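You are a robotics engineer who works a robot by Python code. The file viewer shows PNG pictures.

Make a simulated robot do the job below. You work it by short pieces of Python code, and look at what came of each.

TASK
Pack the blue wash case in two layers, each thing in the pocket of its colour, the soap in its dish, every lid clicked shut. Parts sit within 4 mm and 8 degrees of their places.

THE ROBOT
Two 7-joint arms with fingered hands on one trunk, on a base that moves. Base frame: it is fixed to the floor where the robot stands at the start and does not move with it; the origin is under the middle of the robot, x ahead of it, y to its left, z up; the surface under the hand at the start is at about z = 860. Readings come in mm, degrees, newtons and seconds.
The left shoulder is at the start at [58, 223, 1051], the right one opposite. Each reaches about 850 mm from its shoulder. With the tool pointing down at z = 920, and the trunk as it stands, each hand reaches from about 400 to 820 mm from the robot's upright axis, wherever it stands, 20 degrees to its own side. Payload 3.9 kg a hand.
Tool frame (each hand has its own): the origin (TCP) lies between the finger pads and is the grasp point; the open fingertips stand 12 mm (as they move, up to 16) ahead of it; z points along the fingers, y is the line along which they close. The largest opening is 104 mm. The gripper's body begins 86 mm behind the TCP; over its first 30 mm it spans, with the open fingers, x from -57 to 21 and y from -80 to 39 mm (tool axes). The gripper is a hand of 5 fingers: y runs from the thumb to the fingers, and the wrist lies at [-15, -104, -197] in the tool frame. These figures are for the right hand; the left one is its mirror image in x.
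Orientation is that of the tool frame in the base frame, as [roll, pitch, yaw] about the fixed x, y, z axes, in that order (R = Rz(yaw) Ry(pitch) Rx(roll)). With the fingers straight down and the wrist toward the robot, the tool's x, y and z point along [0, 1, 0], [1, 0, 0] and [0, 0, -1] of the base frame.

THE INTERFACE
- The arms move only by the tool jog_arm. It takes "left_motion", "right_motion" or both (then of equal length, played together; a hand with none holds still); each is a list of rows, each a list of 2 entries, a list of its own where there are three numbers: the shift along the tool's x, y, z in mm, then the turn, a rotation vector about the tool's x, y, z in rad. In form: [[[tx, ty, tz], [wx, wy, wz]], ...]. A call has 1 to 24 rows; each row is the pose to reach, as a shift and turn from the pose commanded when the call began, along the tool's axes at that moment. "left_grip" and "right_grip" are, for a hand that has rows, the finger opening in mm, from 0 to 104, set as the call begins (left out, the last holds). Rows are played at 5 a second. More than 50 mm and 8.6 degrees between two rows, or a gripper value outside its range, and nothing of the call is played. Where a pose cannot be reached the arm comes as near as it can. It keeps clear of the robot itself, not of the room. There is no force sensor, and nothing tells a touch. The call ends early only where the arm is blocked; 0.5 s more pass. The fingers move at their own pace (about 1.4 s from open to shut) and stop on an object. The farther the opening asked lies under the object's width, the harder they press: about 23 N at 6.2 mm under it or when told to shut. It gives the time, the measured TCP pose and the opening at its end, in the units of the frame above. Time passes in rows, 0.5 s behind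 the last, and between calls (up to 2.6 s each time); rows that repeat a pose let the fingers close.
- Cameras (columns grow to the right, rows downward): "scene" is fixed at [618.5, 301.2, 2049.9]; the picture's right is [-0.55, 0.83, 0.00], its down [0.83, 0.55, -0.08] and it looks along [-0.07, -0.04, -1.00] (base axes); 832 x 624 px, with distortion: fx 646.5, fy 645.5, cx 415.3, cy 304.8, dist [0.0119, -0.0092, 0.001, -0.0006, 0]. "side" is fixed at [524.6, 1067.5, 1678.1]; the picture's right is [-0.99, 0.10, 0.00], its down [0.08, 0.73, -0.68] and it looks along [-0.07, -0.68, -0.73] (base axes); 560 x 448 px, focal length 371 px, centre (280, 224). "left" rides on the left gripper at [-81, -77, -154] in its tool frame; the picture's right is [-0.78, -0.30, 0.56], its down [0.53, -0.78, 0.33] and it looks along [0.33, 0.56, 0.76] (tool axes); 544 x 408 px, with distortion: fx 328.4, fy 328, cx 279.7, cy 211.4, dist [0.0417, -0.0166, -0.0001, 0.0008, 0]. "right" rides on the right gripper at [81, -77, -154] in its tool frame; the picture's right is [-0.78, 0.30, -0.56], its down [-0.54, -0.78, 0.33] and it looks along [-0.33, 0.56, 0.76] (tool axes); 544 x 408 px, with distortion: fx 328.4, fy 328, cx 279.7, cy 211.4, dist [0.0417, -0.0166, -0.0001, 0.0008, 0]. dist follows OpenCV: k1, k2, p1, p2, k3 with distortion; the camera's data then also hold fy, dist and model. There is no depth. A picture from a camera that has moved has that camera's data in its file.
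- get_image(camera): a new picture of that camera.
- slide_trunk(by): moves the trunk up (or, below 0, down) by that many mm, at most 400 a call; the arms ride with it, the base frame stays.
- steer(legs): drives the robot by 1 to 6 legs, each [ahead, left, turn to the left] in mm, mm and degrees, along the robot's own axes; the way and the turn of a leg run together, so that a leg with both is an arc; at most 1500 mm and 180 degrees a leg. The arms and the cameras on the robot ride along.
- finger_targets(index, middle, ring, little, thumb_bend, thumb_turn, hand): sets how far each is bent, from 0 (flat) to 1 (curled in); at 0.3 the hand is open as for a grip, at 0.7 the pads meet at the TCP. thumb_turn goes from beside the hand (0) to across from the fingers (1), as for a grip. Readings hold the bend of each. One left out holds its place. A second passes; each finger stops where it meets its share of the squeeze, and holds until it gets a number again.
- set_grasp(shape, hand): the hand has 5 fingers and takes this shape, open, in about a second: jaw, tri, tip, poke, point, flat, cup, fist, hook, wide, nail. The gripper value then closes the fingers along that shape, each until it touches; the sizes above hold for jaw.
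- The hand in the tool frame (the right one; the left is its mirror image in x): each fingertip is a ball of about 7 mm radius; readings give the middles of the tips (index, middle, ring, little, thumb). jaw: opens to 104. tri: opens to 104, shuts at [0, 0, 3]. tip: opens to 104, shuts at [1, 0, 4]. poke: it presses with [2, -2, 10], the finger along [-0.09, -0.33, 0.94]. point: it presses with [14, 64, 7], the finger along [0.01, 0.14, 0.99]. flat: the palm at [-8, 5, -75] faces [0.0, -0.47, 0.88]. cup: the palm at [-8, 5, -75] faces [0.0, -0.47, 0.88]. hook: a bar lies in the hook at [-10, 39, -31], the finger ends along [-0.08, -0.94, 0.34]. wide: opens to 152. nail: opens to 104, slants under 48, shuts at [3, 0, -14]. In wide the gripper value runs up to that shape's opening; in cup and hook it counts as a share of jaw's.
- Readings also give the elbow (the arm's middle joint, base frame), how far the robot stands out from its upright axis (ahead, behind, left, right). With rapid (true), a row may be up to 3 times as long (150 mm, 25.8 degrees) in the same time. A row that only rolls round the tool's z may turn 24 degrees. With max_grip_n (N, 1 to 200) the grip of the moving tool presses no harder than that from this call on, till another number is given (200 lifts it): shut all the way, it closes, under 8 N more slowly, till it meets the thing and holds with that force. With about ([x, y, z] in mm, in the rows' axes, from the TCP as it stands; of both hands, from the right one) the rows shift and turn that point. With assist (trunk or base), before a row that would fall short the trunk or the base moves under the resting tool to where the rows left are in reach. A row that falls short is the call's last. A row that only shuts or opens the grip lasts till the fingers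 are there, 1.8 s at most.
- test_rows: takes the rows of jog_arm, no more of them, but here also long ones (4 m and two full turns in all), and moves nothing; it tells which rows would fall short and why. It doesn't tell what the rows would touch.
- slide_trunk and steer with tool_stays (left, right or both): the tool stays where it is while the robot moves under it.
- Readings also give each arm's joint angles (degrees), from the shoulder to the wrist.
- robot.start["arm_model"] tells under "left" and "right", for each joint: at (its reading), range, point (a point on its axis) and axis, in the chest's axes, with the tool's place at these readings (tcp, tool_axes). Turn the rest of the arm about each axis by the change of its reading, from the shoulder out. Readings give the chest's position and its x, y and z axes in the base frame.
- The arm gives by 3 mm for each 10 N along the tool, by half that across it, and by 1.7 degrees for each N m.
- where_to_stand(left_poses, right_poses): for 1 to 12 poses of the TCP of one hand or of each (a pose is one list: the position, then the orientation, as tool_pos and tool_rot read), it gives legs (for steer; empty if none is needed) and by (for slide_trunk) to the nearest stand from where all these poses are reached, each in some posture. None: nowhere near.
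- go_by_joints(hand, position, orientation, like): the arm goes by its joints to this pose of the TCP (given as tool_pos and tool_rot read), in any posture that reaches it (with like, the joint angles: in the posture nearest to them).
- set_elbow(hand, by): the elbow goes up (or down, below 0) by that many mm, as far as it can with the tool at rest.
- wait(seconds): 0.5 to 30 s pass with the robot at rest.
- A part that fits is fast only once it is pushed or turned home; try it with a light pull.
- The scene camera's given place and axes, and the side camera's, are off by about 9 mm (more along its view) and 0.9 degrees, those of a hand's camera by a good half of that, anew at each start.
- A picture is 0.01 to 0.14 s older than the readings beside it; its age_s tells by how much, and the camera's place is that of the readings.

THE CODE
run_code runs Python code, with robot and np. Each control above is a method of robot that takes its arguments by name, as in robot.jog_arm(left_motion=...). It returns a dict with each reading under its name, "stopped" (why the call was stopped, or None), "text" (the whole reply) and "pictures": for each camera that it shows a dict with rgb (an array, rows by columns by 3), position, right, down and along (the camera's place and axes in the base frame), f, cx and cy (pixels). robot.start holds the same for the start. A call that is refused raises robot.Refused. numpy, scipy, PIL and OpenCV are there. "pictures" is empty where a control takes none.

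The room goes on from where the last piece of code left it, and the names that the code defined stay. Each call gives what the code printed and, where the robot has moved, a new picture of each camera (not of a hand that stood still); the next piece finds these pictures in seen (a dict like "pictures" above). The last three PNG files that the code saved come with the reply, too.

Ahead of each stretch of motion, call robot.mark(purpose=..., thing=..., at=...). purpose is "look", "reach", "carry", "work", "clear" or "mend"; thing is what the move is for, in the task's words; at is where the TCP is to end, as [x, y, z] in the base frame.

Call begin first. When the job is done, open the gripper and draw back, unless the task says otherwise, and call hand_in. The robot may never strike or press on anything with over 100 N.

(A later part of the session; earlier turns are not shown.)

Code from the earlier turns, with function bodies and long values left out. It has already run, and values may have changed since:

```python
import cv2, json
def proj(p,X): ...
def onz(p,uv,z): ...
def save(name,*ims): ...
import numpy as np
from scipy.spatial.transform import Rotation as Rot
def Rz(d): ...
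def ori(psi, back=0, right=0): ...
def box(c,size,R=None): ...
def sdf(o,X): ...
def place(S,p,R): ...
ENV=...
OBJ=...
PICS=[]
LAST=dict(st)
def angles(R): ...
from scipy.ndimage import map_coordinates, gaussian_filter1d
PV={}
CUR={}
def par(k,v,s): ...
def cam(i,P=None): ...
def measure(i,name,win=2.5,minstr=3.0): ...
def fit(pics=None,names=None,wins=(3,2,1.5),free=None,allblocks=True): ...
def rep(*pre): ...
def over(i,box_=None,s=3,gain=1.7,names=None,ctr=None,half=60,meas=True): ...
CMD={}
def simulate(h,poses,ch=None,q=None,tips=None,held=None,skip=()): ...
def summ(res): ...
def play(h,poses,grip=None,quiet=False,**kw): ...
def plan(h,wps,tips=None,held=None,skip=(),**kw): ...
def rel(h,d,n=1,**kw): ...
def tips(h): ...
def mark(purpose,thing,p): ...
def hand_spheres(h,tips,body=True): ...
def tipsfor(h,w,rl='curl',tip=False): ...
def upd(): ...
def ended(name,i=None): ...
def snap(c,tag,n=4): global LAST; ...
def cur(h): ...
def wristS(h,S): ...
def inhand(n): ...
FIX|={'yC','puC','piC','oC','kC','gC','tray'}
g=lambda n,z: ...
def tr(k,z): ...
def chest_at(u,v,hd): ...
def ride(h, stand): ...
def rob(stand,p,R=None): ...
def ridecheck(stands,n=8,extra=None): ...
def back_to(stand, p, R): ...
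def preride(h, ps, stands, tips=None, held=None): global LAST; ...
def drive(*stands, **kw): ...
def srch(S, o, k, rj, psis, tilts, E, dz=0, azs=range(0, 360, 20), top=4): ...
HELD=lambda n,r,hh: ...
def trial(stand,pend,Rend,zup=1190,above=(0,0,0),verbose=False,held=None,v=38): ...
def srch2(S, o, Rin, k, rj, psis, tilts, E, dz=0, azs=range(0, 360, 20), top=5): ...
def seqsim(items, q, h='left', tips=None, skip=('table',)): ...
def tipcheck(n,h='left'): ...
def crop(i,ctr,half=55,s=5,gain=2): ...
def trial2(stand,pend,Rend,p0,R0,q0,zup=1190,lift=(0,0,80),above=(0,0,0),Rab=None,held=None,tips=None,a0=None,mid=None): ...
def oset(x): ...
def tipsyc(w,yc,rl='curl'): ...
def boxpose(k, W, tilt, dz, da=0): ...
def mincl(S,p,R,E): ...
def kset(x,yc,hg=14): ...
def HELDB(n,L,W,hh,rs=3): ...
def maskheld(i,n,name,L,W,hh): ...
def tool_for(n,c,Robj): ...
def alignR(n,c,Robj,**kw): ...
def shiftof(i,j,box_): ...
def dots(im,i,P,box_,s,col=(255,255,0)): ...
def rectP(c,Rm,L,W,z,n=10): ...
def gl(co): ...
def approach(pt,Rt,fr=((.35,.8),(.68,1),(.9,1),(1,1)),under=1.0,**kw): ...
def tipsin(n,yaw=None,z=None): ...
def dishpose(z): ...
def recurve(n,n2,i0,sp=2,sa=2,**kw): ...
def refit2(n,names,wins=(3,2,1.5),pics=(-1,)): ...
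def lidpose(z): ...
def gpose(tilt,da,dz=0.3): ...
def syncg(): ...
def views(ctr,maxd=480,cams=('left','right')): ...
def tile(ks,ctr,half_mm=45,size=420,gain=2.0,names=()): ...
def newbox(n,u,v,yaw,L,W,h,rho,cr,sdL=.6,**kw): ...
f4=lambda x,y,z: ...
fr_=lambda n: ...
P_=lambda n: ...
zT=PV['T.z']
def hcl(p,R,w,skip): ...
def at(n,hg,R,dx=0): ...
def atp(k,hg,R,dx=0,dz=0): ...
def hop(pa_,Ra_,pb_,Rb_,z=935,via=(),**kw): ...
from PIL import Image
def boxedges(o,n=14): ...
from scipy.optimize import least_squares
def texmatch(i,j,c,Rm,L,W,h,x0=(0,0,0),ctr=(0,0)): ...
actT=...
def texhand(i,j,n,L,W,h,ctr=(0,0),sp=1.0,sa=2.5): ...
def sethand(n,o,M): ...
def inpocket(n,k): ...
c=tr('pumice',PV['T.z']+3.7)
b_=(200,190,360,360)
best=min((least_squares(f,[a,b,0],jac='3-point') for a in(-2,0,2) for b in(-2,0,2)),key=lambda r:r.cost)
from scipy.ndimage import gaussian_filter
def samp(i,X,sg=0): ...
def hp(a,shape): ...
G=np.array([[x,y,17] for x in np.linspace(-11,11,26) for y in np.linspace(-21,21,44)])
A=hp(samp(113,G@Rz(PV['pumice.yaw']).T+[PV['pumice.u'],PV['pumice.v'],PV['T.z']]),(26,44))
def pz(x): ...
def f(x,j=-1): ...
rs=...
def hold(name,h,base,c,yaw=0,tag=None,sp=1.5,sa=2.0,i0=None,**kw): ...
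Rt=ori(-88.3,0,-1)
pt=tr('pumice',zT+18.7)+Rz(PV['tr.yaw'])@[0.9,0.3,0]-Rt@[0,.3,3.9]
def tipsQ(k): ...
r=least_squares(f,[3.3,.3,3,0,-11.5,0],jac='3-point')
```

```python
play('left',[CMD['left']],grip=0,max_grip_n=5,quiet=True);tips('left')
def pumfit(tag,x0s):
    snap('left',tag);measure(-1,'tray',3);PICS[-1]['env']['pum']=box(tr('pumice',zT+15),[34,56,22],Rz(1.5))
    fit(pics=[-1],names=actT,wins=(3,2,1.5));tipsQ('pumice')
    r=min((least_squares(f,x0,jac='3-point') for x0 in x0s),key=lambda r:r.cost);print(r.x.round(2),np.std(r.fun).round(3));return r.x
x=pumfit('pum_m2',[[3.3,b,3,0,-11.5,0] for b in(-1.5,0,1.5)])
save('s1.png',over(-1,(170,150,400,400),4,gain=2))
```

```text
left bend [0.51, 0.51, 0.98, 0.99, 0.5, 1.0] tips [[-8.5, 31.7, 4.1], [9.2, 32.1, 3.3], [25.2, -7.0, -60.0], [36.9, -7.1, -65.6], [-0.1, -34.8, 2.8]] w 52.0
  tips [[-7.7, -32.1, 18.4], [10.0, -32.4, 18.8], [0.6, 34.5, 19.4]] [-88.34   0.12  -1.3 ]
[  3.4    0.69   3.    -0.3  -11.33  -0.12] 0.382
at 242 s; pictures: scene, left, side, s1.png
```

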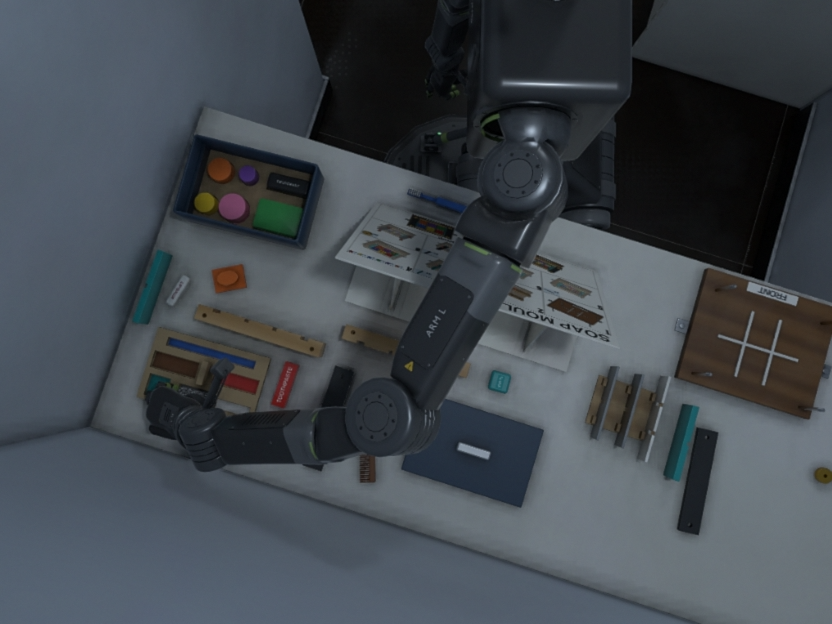

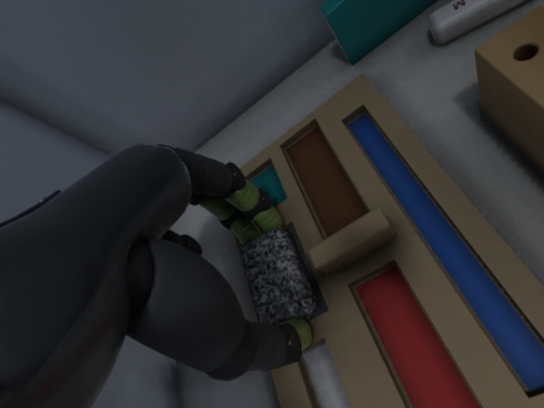

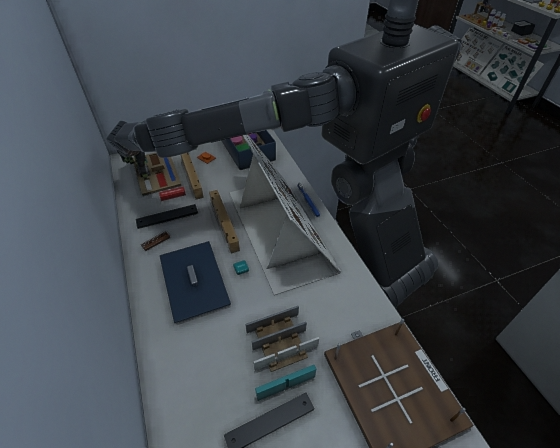

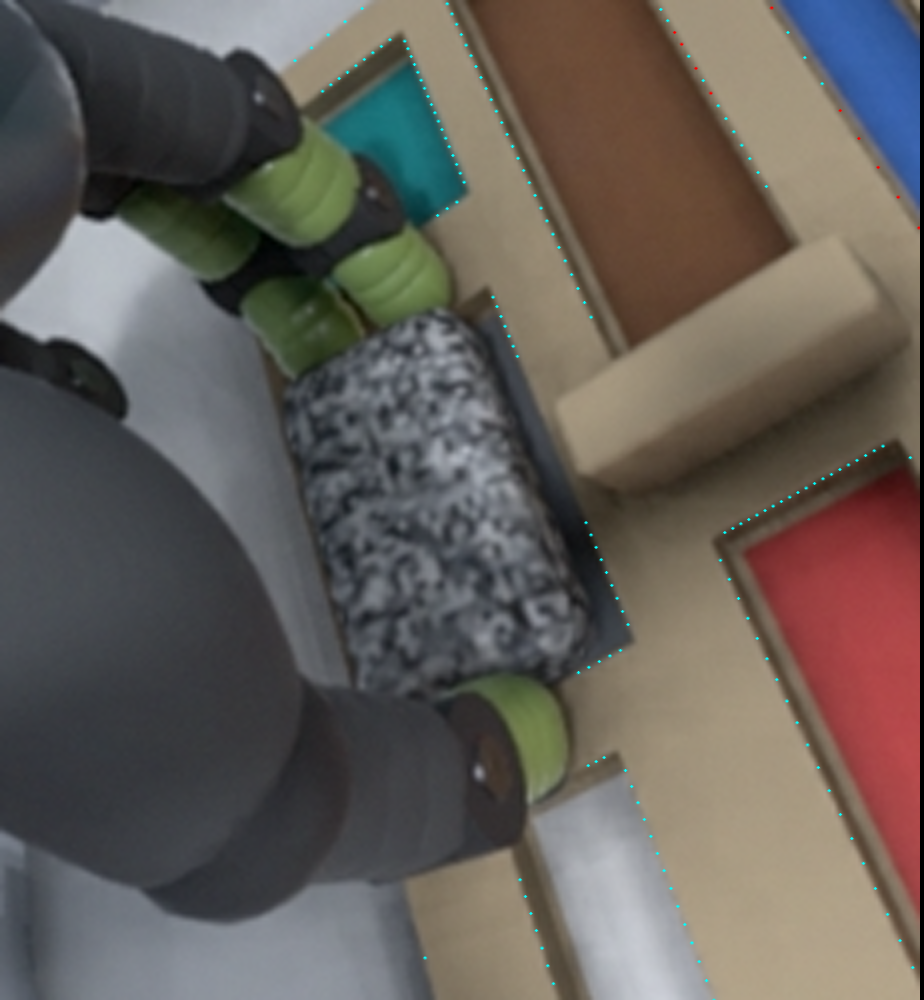

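```python
rel('left',Rz(PV['tr.yaw'])@[-3.7,-0.6,0.6],n=2)
x=pumfit('pum_m3',[[a,0,3.4,0,-11.5,0] for a in(-1,0,1,2)]);rep('tr')
save('s1.png',over(-1,(170,150,400,400),4,gain=2))
```

```text
left p [ 853.6 -228.7  881.4] ang [-88.1   0.1  -1.5] w 51.5 q [  73   65 -101   60  123  -31  -37] elb [ 753.  119. 1215.] clr (39.4, 'wallB', 36)
   lag [-1.51  1.08  1.49] [-0.01  0.14  0.31]
  tips [[-10.9, -32.5, 18.8], [6.4, -33.4, 18.8], [-2.7, 34.1, 19.8]] [-88.27   0.09  -1.3 ]
[  0.12   0.25   3.23   0.12 -11.03  -0.43] 0.388
tr.u=819.94(0.11) v=-221.69(0.11) yaw=1.52(0.02) h=9.59(0.05) L=128.46(0.06) W=208.61(0.11)
at 242 s; pictures: scene, left, side, s1.png
```

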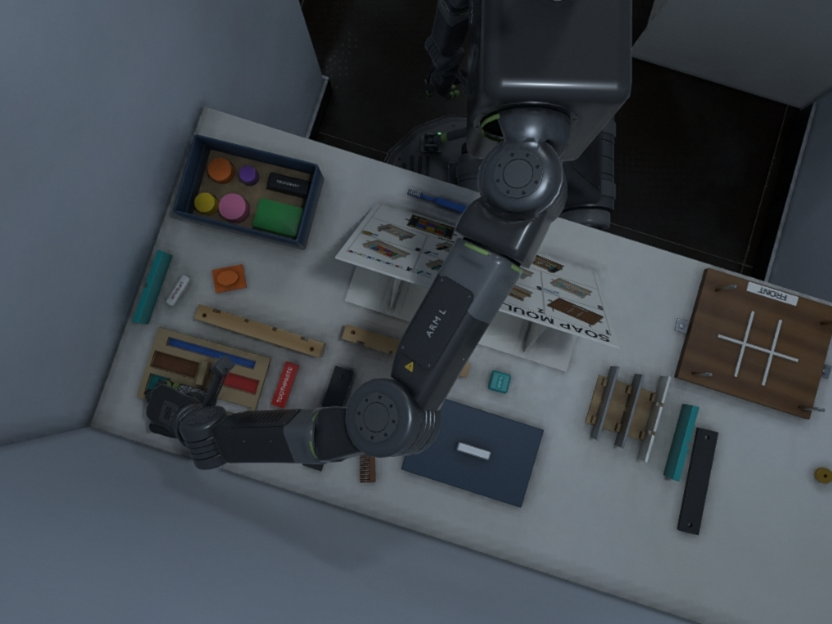

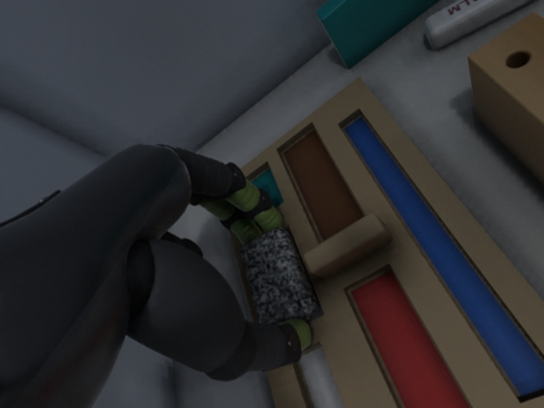

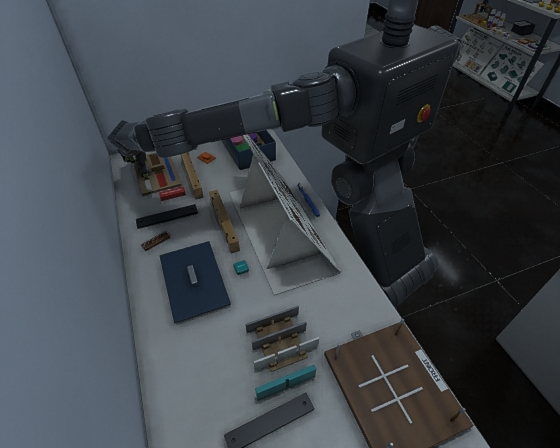

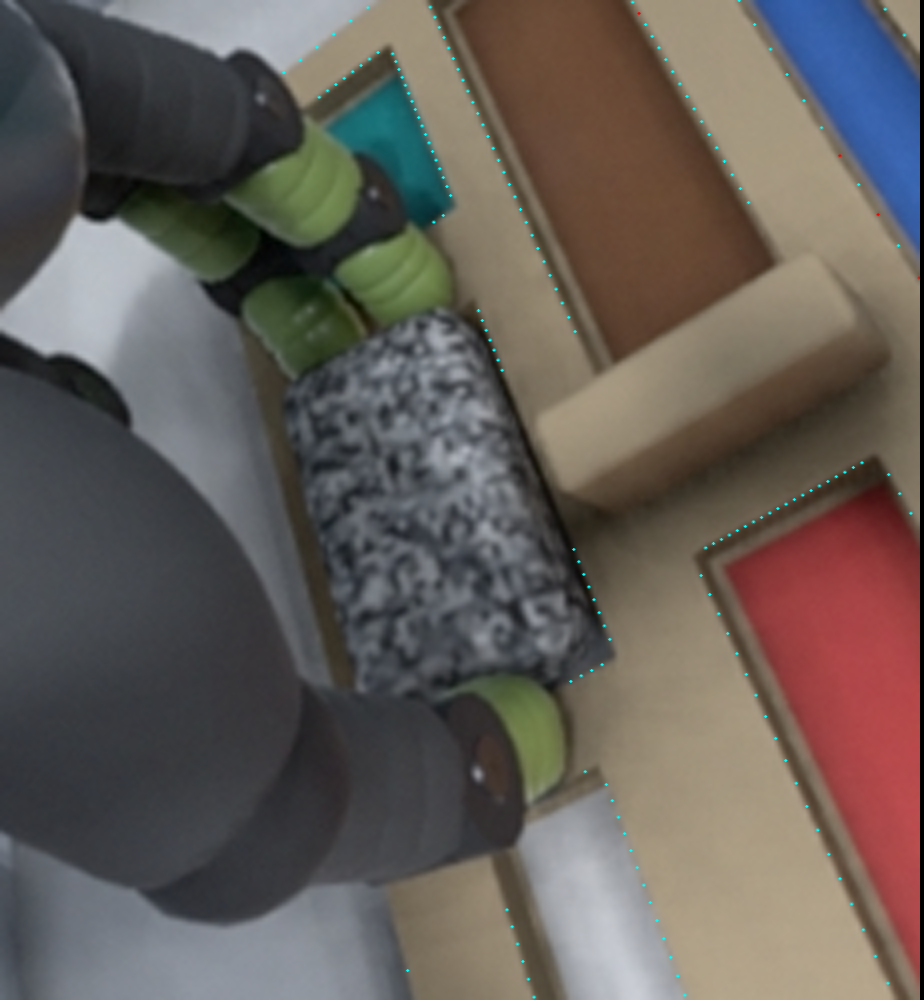

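```python
mark('clear','pumice stone',CMD['left'][0])
play('left',[CMD['left']],grip=66,max_grip_n=12,quiet=True);tips('left')
x=pumfit('pum_m4',[[a,0,z,0,ry,0] for a in(-1,0,1,2) for z,ry in((0,0),(3,-11))]);rep('tr')
save('s1.png',over(-1,(170,150,400,400),4,gain=2))
```

```text
left bend [0.44, 0.43, 0.96, 0.98, 0.44, 1.0] tips [[-8.7, 40.6, 4.5], [9.0, 42.0, 3.5], [25.4, -7.3, -56.6], [36.5, -7.9, -63.7], [1.2, -41.1, 3.5]] w 67.8
  tips [[-11.5, -41.5, 19.0], [6.2, -42.9, 19.6], [-1.9, 40.2, 19.5]] [-88.29   0.14  -1.34]
[-0.51  0.24 -0.12 -0.14  0.05  0.23] 0.448
tr.u=819.93(0.11) v=-221.67(0.11) yaw=1.52(0.02) h=9.57(0.05) L=128.49(0.06) W=208.60(0.11)
at 244 s; pictures: scene, left, side, s1.png
```

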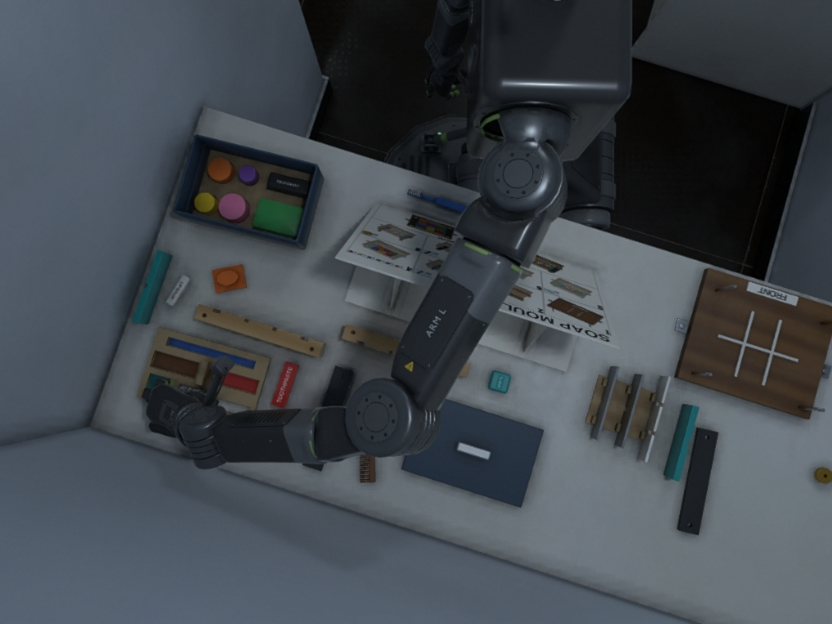

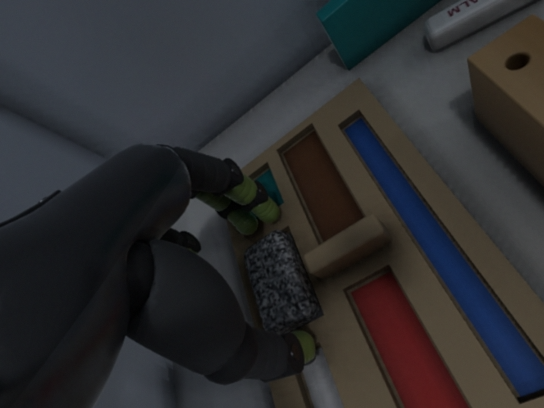

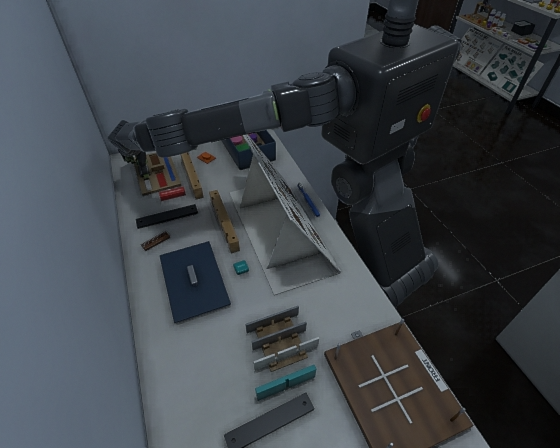

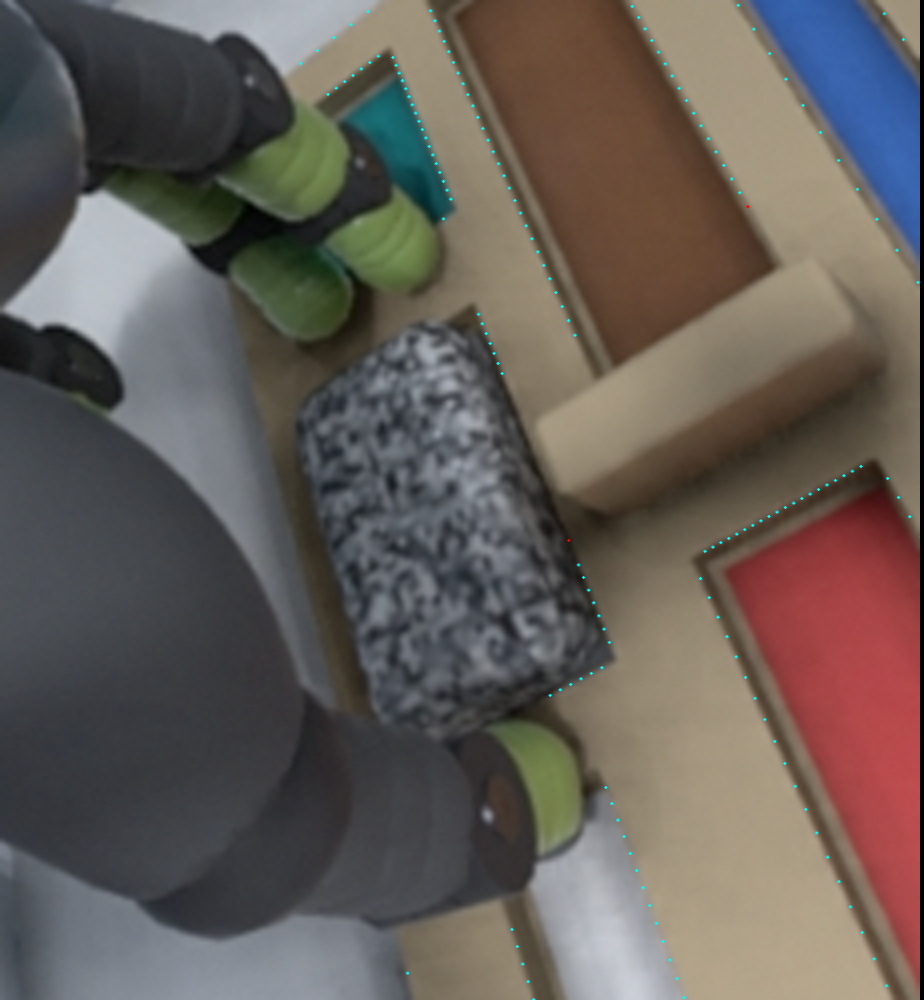

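```python
OBJ['pumiceT']=box(tr('pumice',zT+3.7+8.5),[31,55.2,17],Rz(PV['tr.yaw']));FIX.add('pumiceT') if isinstance(FIX,set) else None
print(type(FIX),FIX)
ks=list(range(112,len(PICS)));fit(pics=ks,names=['balm','tealR','bar1'],wins=(2,1.5));rep('balm','tealR','bar1')
cb=[PV['balm.u'],PV['balm.v'],zT+8];print(views(cb))
save('s1.png',*tile([112,115,len(PICS)-1],cb,half_mm=50,size=600,names=['balm','tealR','bar1']))
```

```text
<class 'set'> {'pumiceT', 'dish', 'oC', 'yC', 'piC', 'gC', 'puC', 'kC', 'tray'}
balm.u=685.39(0.33) v=-313.52(0.20) yaw=-13.56(0.15) L=58.99(0.60) W=14.84(0.30) h=15.67(0.10)
tealR.u=693.67(0.12) v=-353.72(0.11) yaw=-0.47(0.04) L=132.28(0.11) W=11.55(0.07) h=44.81(0.06)
bar1.u=710.74(0.09) v=-150.35(0.10) yaw=-0.18(0.02) L=26.40(0.05) W=236.00(0.05) h=44.91(0.06)
[(17, 368, 47), (18, 256, 40), (19, 249, 42), (20, 243, 43), (21, 242, 44), (22, 251, 41), (25, 367, 49), (37, 359, 60), (38, 350, 62), (41, 418, 53), (112, 382, 58), (113, 369, 63), (114, 368, 63), (115, 272, 46), (116, 261, 49), (117, 261, 49)]
at 244 s; pictures: s1.png
```

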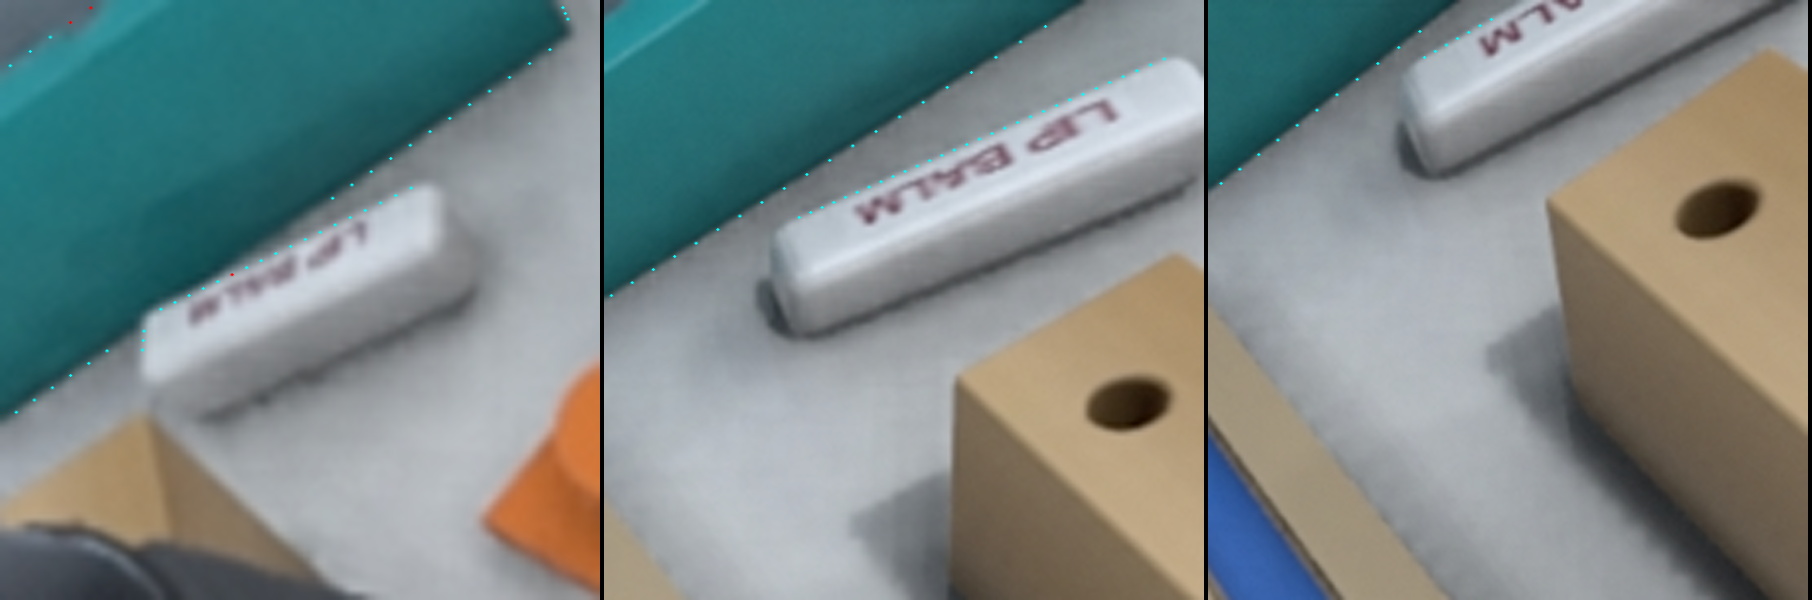

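```python
upd();EE={k:o for k,o in {**ENV,**OBJ}.items()}
def allcl(p,R,w,skip,top=4,E=None):
    S=place(wristS('left',hand_spheres('left',tipsfor('left',w))),p,R);out=[]
    for k,o in (E or EE).items():
        if k.startswith(('table',)+tuple(skip)):continue
        d=sdf(o,S[:,:3])-S[:,3];out.append((round(float(d.min()),1),k,int(d.argmin())))
    return sorted(out)[:top]
res=[]
for psi in (-13.6,-15.5,-17.5,-19.5):
  for bk in (-6,-3,0,2.5,5):
    for rt in (-8,-6,-4,-2.6,0):
        R=ori(psi,bk,rt);p=at('balm',11,R);res.append((allcl(p,R,67,('balm',),3),psi,bk,rt))
res.sort(key=lambda r:-r[0][0][0])
for r in res[:8]:print(r)
print('opp')
res=[]
for psi in (166.4,168.4,170.4,164.4):
  for bk in (-6,-3,0,3,6):
    for rt in (-10,-7,-4,0,4,7,10):
        R=ori(psi,bk,rt);p=at('balm',11,R);res.append((allcl(p,R,67,('balm',),3),psi,bk,rt))
res.sort(key=lambda r:-r[0][0][0])
for r in res[:5]:print(r)
print('across')
res=[]
for psi in (-103.6,):
  for bk in (-25,-20,-15,-10,-5,0,5,10,15,20,25):
    for rt in (-6,0,6):
      for dx in (-10,0,10):
        R=ori(psi,bk,rt);p=at('balm',11,R,dx);res.append((allcl(p,R,22,('balm',),3),psi,bk,rt,dx))
res.sort(key=lambda r:-r[0][0][0])
for r in res[:5]:print(r)
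print(ENV['wallR'])
```

```text
([(5.4, 'bar1', 33), (5.7, 'tealR', 6), (6.7, 'wallR', 61)], -17.5, 5, -2.6)
([(4.8, 'wallR', 61), (5.3, 'tealR', 5), (5.4, 'bar1', 33)], -17.5, 2.5, -2.6)
([(4.4, 'bar1', 32), (6.6, 'wallR', 61), (7.6, 'tealR', 6)], -15.5, 5, -4)
([(4.4, 'wallR', 61), (4.5, 'bar1', 33), (4.9, 'tealR', 5)], -17.5, -3, -4)
([(4.2, 'bar1', 33), (5.4, 'tealR', 6), (6.8, 'wallR', 61)], -17.5, 0, -4)
([(4.2, 'tealR', 6), (5.2, 'bar1', 33), (10.8, 'wallR', 61)], -19.5, 5, -2.6)
([(4.1, 'bar1', 33), (5.0, 'wallR', 61), (7.3, 'tealR', 6)], -15.5, 2.5, -4)
([(4.1, 'bar1', 33), (6.2, 'tealR', 6), (10.6, 'wallR', 61)], -17.5, 5, -4)
opp
([(12.4, 'tealR', 24), (17.8, 'wallR', 64), (20.4, 'tile', 6)], 164.4, -3, 10)
([(12.1, 'tealR', 31), (21.1, 'wallR', 64), (21.4, 'tile', 6)], 166.4, -3, 10)
([(12.0, 'tealR', 24), (14.1, 'wallR', 64), (21.8, 'tile', 6)], 164.4, 0, 10)
([(11.8, 'tealR', 24), (17.7, 'wallR', 64), (22.6, 'tray', 44)], 166.4, 0, 10)
([(11.7, 'tealR', 31), (22.6, 'tile', 6), (23.6, 'tray', 44)], 168.4, -3, 10)
across
([(3.1, 'tealR', 15), (3.7, 'bar1', 40), (19.4, 'tile', 41)], -103.6, 25, 6, -10)
([(0.9, 'tealR', 15), (5.0, 'bar1', 40), (22.0, 'tile', 42)], -103.6, 20, 6, -10)
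([(0.5, 'bar1', 40), (2.4, 'tealR', 15), (21.2, 'tile', 42)], -103.6, 25, 0, -10)
([(0.3, 'tealR', 15), (1.7, 'bar1', 40), (23.6, 'tile', 42)], -103.6, 20, 0, -10)
([(-1.5, 'bar1', 40), (-0.3, 'tealR', 15), (25.2, 'tile', 42)], -103.6, 20, -6, -10)
('box', array([ 500., -888., 1000.]), array([ 575.,  500., 1500.]), array([[1., 0., 0.],
       [0., 1., 0.],
       [0., 0., 1.]]))
at 244 s; pictures: none, as the robot has not moved
```

```python
RB=ori(-17,2.5,-2.8);pB=at('balm',10.8,RB)+[0,.7,0];print(allcl(pB,RB,67,('balm',)))
p,R=CMD['left']
ps=plan('left',[(p+[0,0,32],R),(np.r_[p[:2]+[-40,-5],945],ori(-78,0,-2)),(pB+[6,16,70],RB),(pB+[0,3,30],RB)],skip=('table','tray','pumiceT'),blend=30)
r=simulate('left',ps,skip=('table',))
for (p_,R_),x in zip(ps,r): print(p_.round(),angles(R_).round(),x['arm'][:2],x['hand'],round(x['m']),x['q'].round())
summ(simulate('left',[(pB,RB)],q=r[-1]['q'],skip=('table','balm')))
```

```text
[(4.7, 'bar1', 33), (5.1, 'wallR', 61), (6.4, 'tealR', 5), (19.6, 'tray', 16)]
rows 15 ikerr 0.0 margin 26 arm (37.7, 'wallB', 0) hand (8.1, 'wallR', 14) held (999, '', 0) other 336 qend [  86   40 -115   83   49  -74  118]
[ 855. -230.  894.] [-88.   0.  -1.] (37.7, 'wallB') (7.7, 'pumiceT', 45) 42 [  74.   65. -101.   60.  122.  -32.  -37.]
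[ 848. -231.  917.] [-87.   0.  -1.] (48.5, 'wallB') (26.9, 'pumiceT', 45) 42 [  80.   67. -105.   65.  116.  -32.  -27.]
[ 823. -234.  937.] [-80.   0.  -2.] (79.0, 'board') (41.5, 'trayh', 45) 33 [  90.   69. -114.   76.   98.  -29.   -1.]
[ 805. -240.  945.] [-73.   0.  -2.] (82.9, 'board') (45.7, 'trayh', 45) 27 [  95.   69. -120.   83.   82.  -29.   24.]
[ 791. -247.  945.] [-66.   1.  -2.] (84.2, 'board') (45.6, 'trayh', 45) 26 [  96.   67. -121.   87.   67.  -32.   45.]
[ 777. -254.  945.] [-59.   1.  -2.] (84.3, 'board') (41.0, 'bar1', 45) 26 [  96.   66. -121.   90.   57.  -38.   62.]
[ 763. -261.  945.] [-52.   1.  -2.] (84.1, 'board') (30.8, 'bar1', 45) 28 [  95.   63. -119.   92.   51.  -45.   75.]
[ 749. -268.  945.] [-45.   1.  -2.] (83.9, 'board') (27.4, 'bar1', 45) 29 [  94.   60. -118.   93.   48.  -51.   85.]
[ 736. -275.  945.] [-39.   2.  -2.] (83.8, 'board') (27.2, 'bar1', 45) 30 [  93.   57. -117.   94.   47.  -58.   94.]
[ 722. -282.  945.] [-32.   2.  -2.] (82.3, 'board') (28.3, 'bar1', 45) 31 [  92.   53. -116.   93.   47.  -65.  102.]
[ 708. -289.  945.] [-25.   2.  -3.] (80.3, 'board') (35.6, 'bar1', 45) 32 [  91.   49. -115.   92.   48.  -71.  109.]
[ 695. -296.  942.] [-18.   2.  -3.] (77.4, 'board') (24.4, 'wallR', 61) 33 [  90.   45. -114.   90.   50.  -76.  115.]
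[ 689. -303.  925.] [-17.   2.  -3.] (72.1, 'board') (14.8, 'wallR', 61) 33 [  88.   42. -114.   87.   50.  -76.  117.]
[ 687. -307.  912.] [-17.   3.  -3.] (68.1, 'board') (10.5, 'wallR', 61) 33 [  87.   41. -114.   85.   49.  -75.  118.]
[ 686. -310.  905.] [-17.   3.  -3.] (65.8, 'board') (8.1, 'wallR', 61) 32 [  86.   40. -115.   83.   49.  -74.  118.]
rows 1 ikerr 0.0 margin 32 arm (56.9, 'board', 0) hand (5.1, 'wallR', 0) held (999, '', 0) other 336 qend [  82   38 -115   79   47  -71  119]
at 244 s; pictures: none, as the robot has not moved
```

```python
mark('reach','lip balm',pB)
play('left',ps)
snap('left','balm_pre');tips('left')
actB=['balm','bar1','tealR','tray','Qbrush','Qbrush_r','Qcomb','Qcomb_r','Qfloss','Qfloss_r','Qpaste','Qpaste_r','Qbalm','Qbalm_r','paste']
fit(pics=[-1],names=actB,wins=(4,2.5,1.5));rep('balm',f'pic{len(PICS)-1}')
print(cur('left')[0],angles(cur('left')[1]));tipsin('balm')
save('s1.png',over(-1,None,3,gain=2))
sc=seen_sc=robot.get_image(camera='scene')['pictures']['scene']['rgb']
Image.fromarray(cv2.resize(np.clip(255*(sc[200:380,90:270]/255*1.6)**.8,0,255).astype(np.uint8),None,fx=5,fy=5,interpolation=cv2.INTER_CUBIC)).save('s2.png')
```

```text
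left p [ 685.1 -308.8  906. ] ang [-17.    2.7  -2.5] w 66.5 q [  84   41 -112   84   47  -76  117] elb [ 698.   -5. 1230.] clr (63.4, 'board', 3)
   lag [-0.93  1.02  1.29] [ 0.23 -0.28  0.01]
left bend [0.44, 0.44, 0.95, 0.96, 0.44, 1.0] tips [[-8.7, 40.6, 4.5], [9.0, 40.1, 3.5], [25.2, -7.1, -55.0], [35.9, -8.5, -61.9], [1.2, -41.1, 3.5]] w 66.5
balm.u=685.51(0.33) v=-313.22(0.14) yaw=-13.54(0.14) L=58.99(0.60) W=15.44(0.16) h=15.68(0.09)
pic122.0=-0.49(0.25) 1=-0.02(0.25) 2=-0.27(0.31) 3=-0.07(0.06) 4=0.09(0.06) 5=-0.06(0.05)
[ 685.67 -308.9   906.6 ] [-16.89   2.56  -2.27]
tips [[39.3, -6.9, 44.1], [39.8, 10.8, 44.4], [-41.6, 7.6, 41.1]] [-16.89   2.56  -2.27]
at 247 s; pictures: scene, left, side, s1.png, s2.png
```

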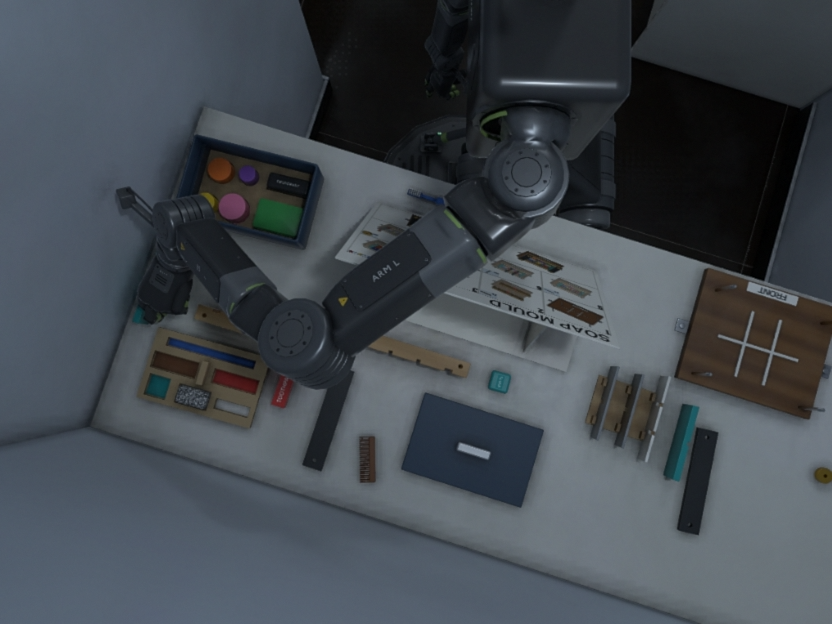

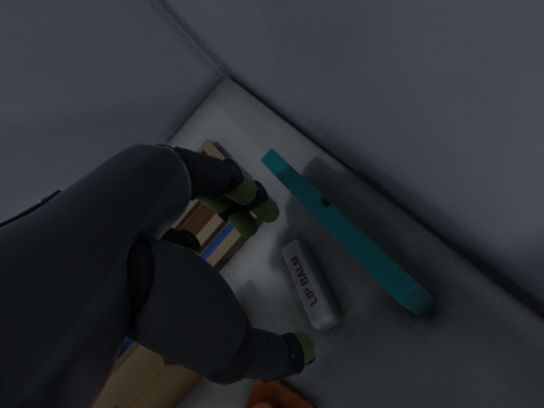

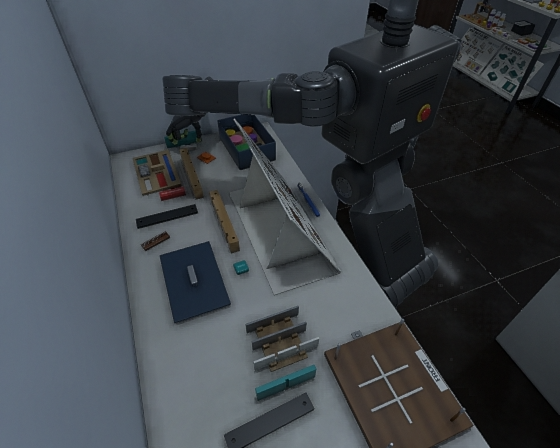

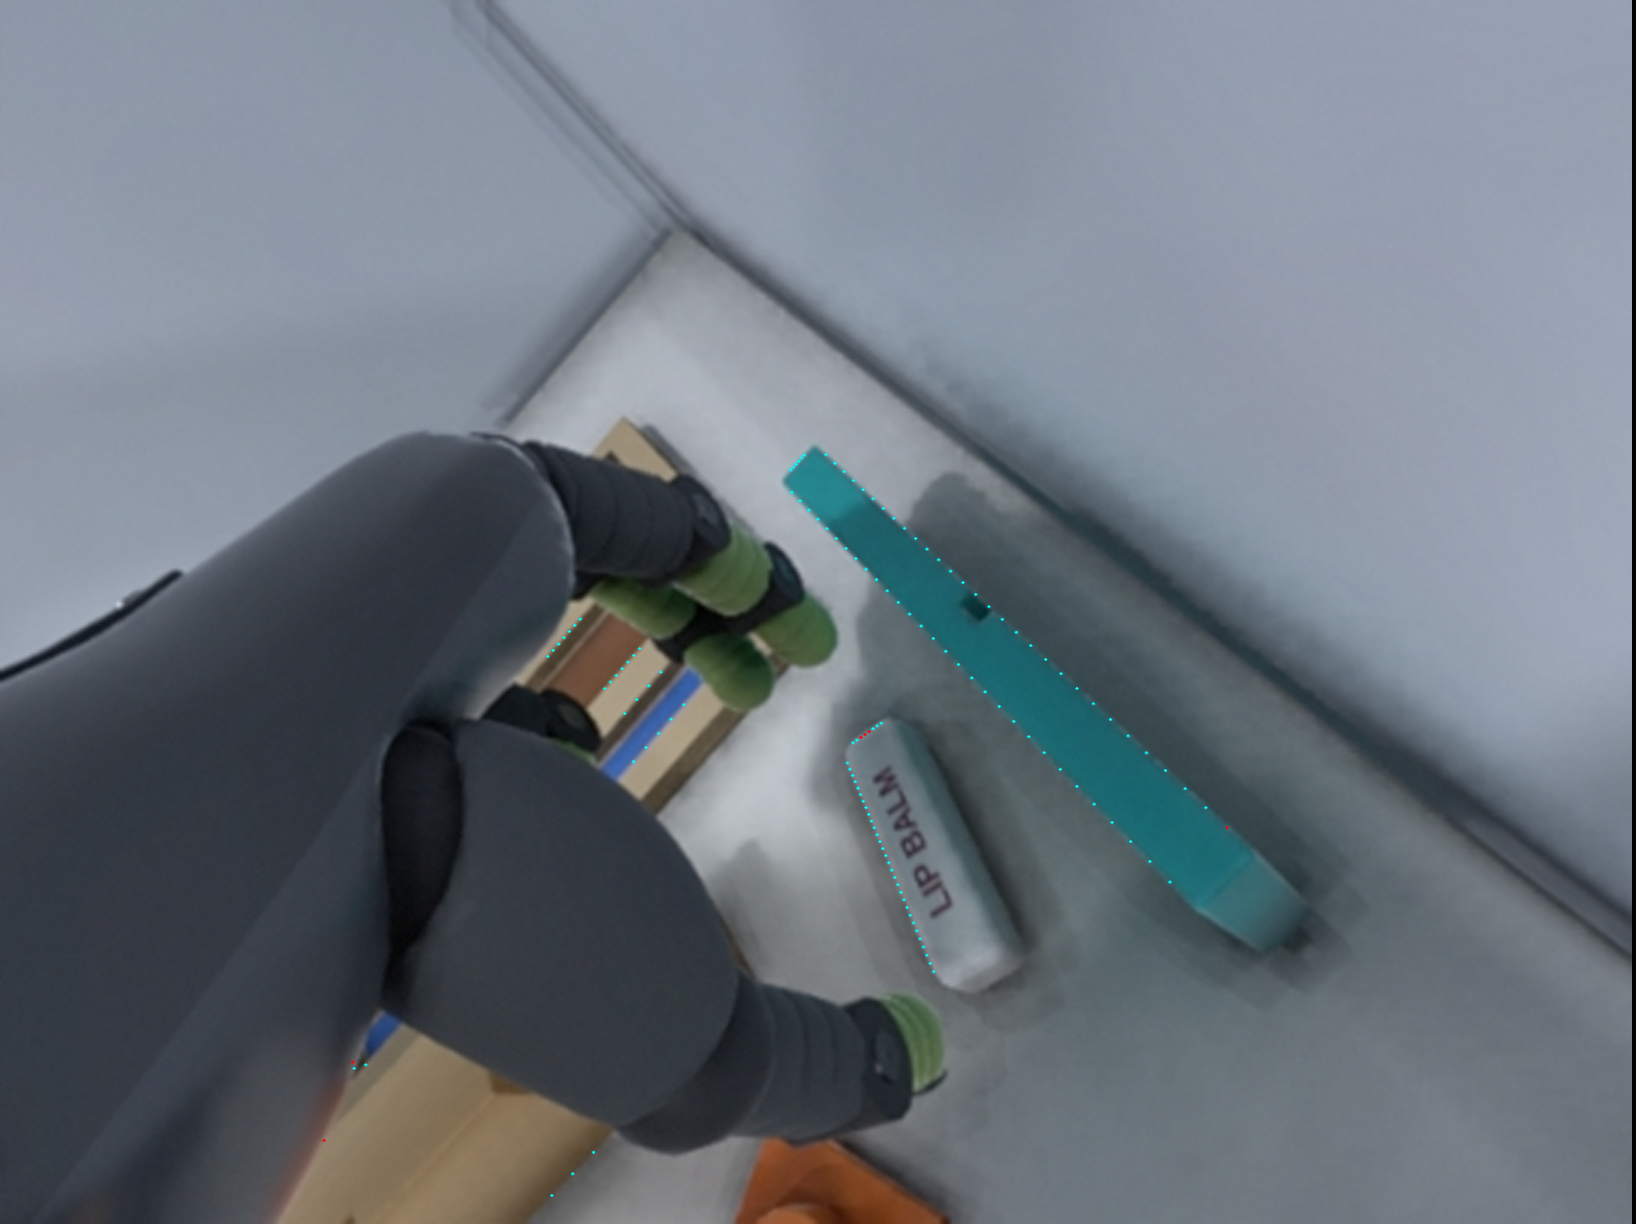

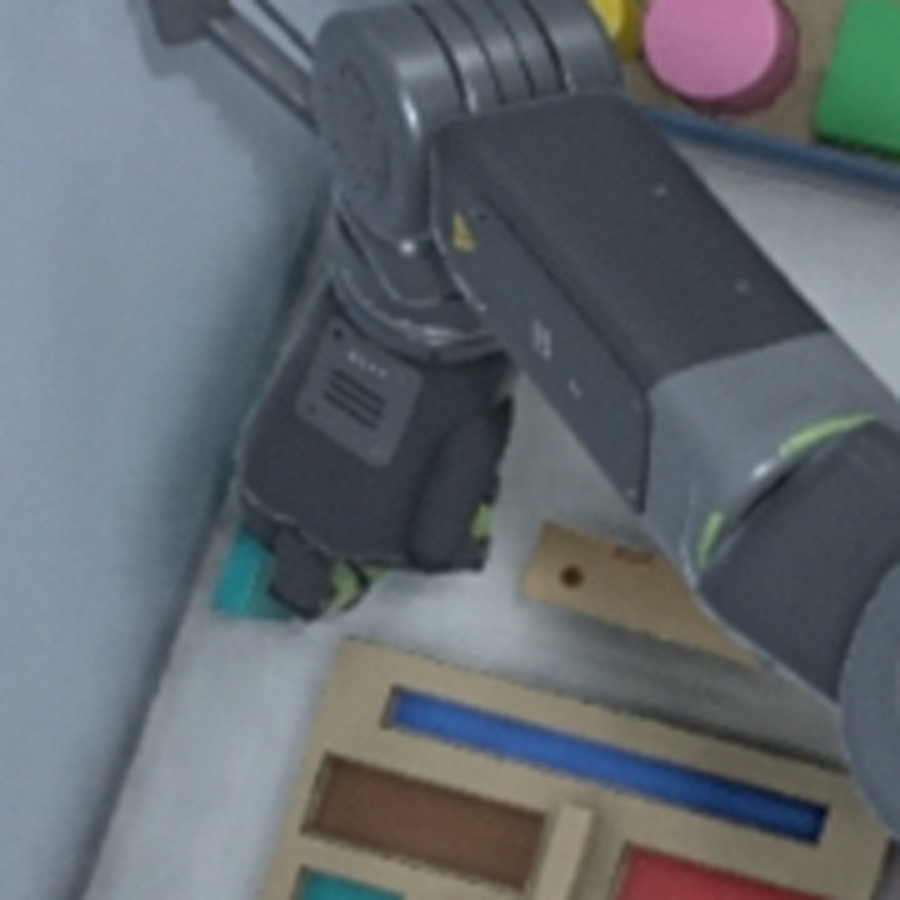

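```python
from scipy.spatial import ConvexHull
def rbox(L,W,h,r,n=60):
    k=np.arange(n)+.5;ph=np.arccos(1-2*k/n);th=np.pi*(1+5**.5)*k;S=np.c_[np.cos(th)*np.sin(ph),np.sin(th)*np.sin(ph),np.cos(ph)]*r
    return np.vstack([S+[x*(L/2-r),y*(W/2-r),z] for x in(-1,1) for y in(-1,1) for z in(r,h-r)])
def hullpic(i,c,M,L,W,h,r,half_mm=45,size=620,gain=2.2):
    i%=len(PICS);c_=cam(i);ctr=c+M@[0,0,h/2];hp_=int(half_mm*c_['f']/((ctr-c_['position'])@c_['along']));q=proj(c_,ctr)[0];H,Wd=c_['rgb'].shape[:2]
    x0=int(np.clip(q[0]-hp_,0,Wd-2*hp_));y0=int(np.clip(q[1]-hp_,0,H-2*hp_));b=(x0,y0,x0+2*hp_,y0+2*hp_);s=size/(2*hp_)
    im=over(i,b,s,gain=gain,names=[]);uv=proj(c_,rbox(L,W,h,r,400)@M.T+c);hv=uv[ConvexHull(uv).vertices];hv=np.vstack([hv,hv[:1]]);d=np.r_[0,np.cumsum(np.linalg.norm(np.diff(hv,axis=0),axis=1))]
    for t in np.arange(0,d[-1],14/s):
        x,y=np.interp(t,d,hv[:,0]),np.interp(t,d,hv[:,1]);cv2.circle(im,(int(((x-x0+.5)*s-.5)*16),int(((y-y0+.5)*s-.5)*16)),18,(255,255,0),-1,cv2.LINE_AA,4)
    return im
cb=np.array([PV['balm.u'],PV['balm.v'],PV['T.z']]);Mb=Rz(PV['balm.yaw'])
save('s1.png',*[hullpic(i,cb,Mb,59.1,15.2,15.7,3) for i in(122,115,112)])
save('s2.png',*[hullpic(i,cb,Mb,59.1,15.2,15.7,3) for i in(18,21,113)])
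```

```text
at 247 s; pictures: s1.png, s2.png
```

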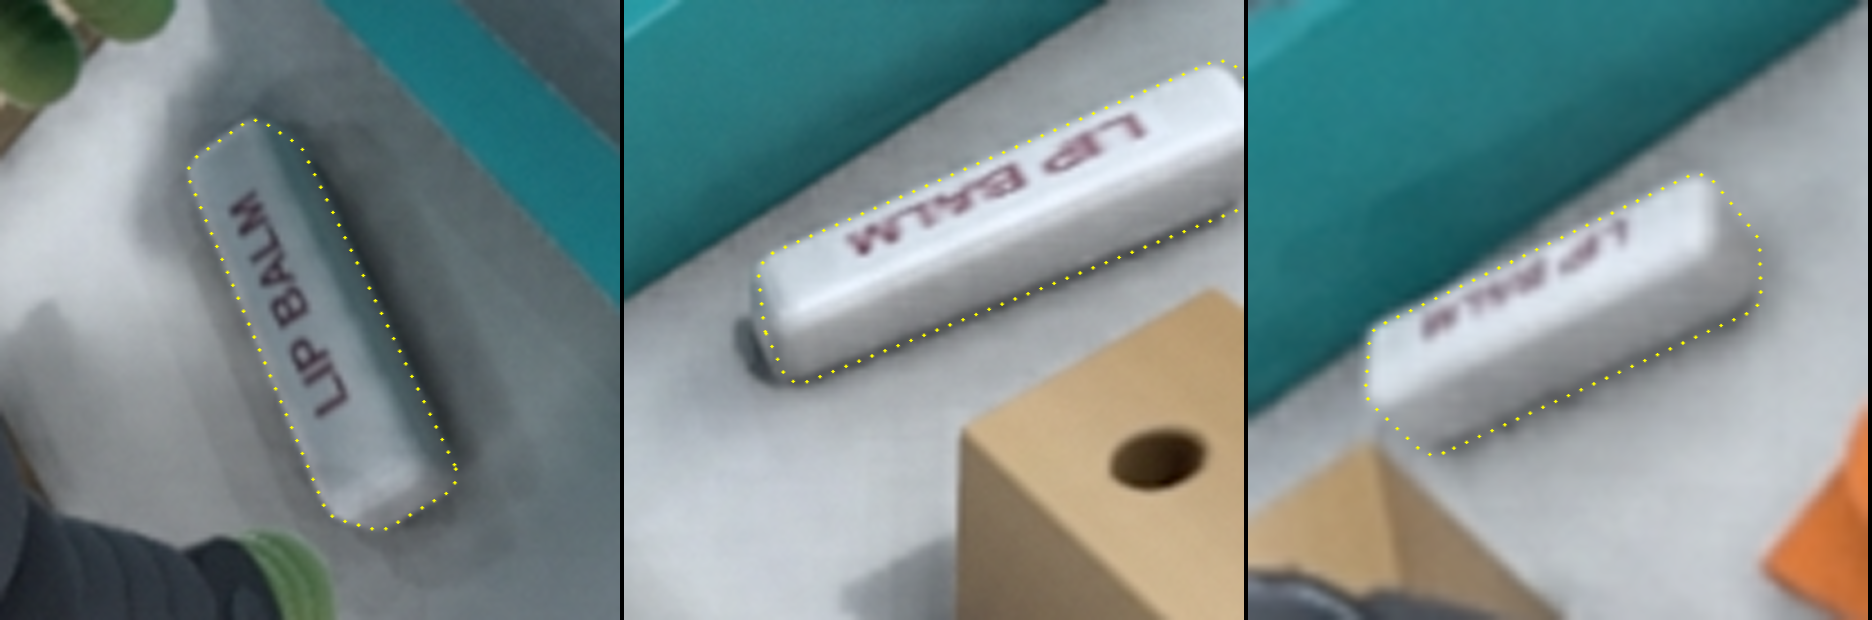

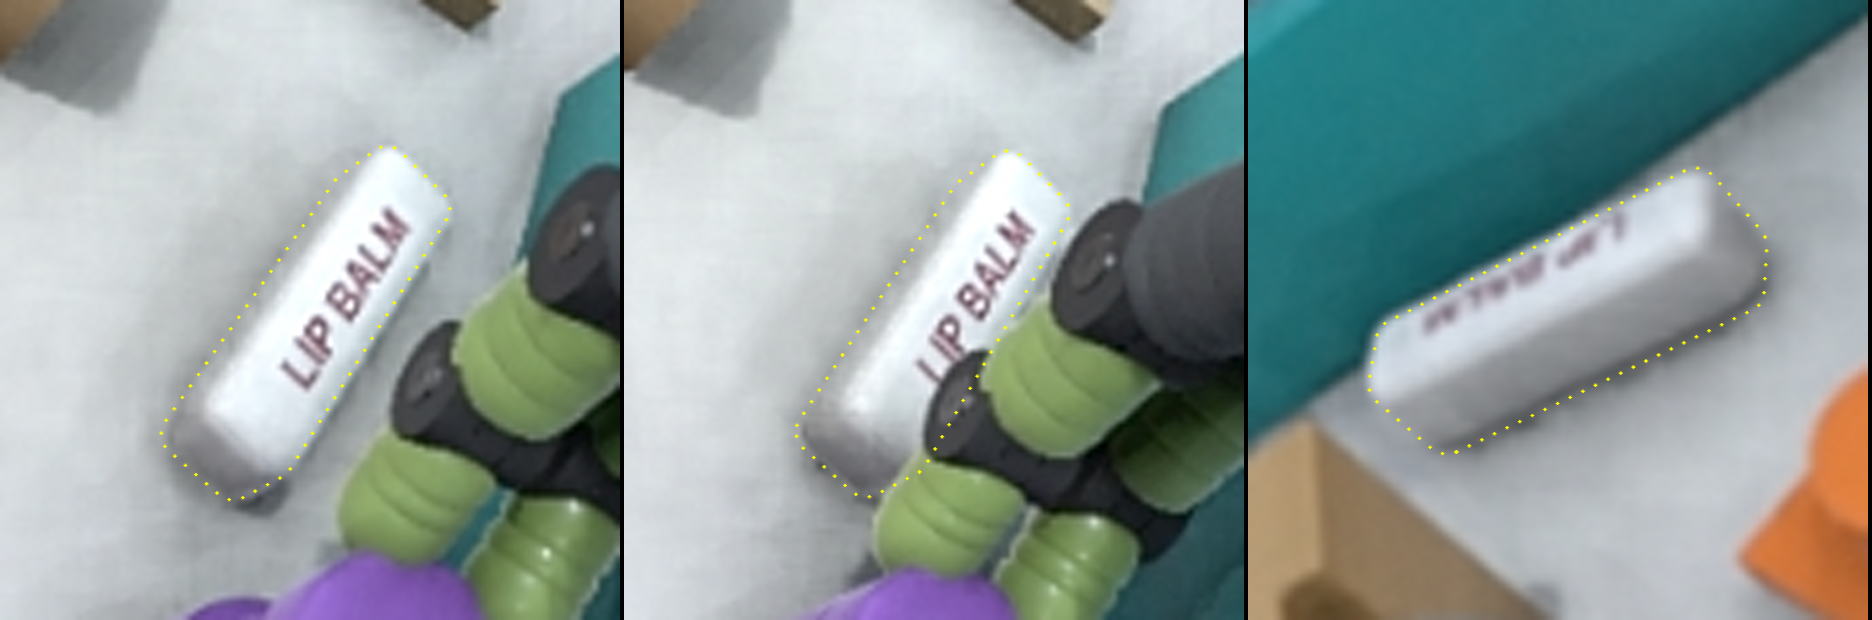

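```python
c_=cam(122)
print(onz(c_,np.array([[1000,472],[1300,707],[1550,905],[680,232],[1300,685],[1600,915]])/3-1/3,PV['T.z']).round(1))
for psi in(-17,-16,-15.3,-14.5):
  for rt in(-2.8,-3.6):
    R=ori(psi,2.3,rt);p=at('balm',11,R)+[0,.2,0];print(psi,rt,allcl(p,R,66.5,('balm',),3))
```

```text
[[ 750.4 -387.1  860.1]
 [ 654.4 -385.5  860.1]
 [ 605.3 -384.2  860.1]
 [ 957.5 -386.2  860.1]
 [ 657.4 -388.8  860.1]
 [ 600.2 -387.6  860.1]]
-17 -2.8 [(4.7, 'wallR', 61), (5.0, 'bar1', 33), (6.2, 'tealR', 5)]
-17 -3.6 [(4.2, 'bar1', 33), (6.5, 'tealR', 6), (7.0, 'wallR', 61)]
-16 -2.8 [(2.9, 'wallR', 61), (5.0, 'bar1', 33), (6.9, 'tealR', 5)]
-16 -3.6 [(4.3, 'bar1', 33), (5.1, 'wallR', 61), (7.2, 'tealR', 6)]
-15.3 -2.8 [(1.5, 'wallR', 61), (5.1, 'bar1', 33), (7.4, 'tealR', 5)]
-15.3 -3.6 [(3.8, 'wallR', 61), (4.3, 'bar1', 33), (7.8, 'tealR', 6)]
-14.5 -2.8 [(0.1, 'wallR', 61), (5.2, 'bar1', 32), (8.0, 'tealR', 5)]
-14.5 -3.6 [(2.3, 'wallR', 61), (4.4, 'bar1', 32), (8.4, 'tealR', 6)]
at 247 s; pictures: none, as the robot has not moved
```

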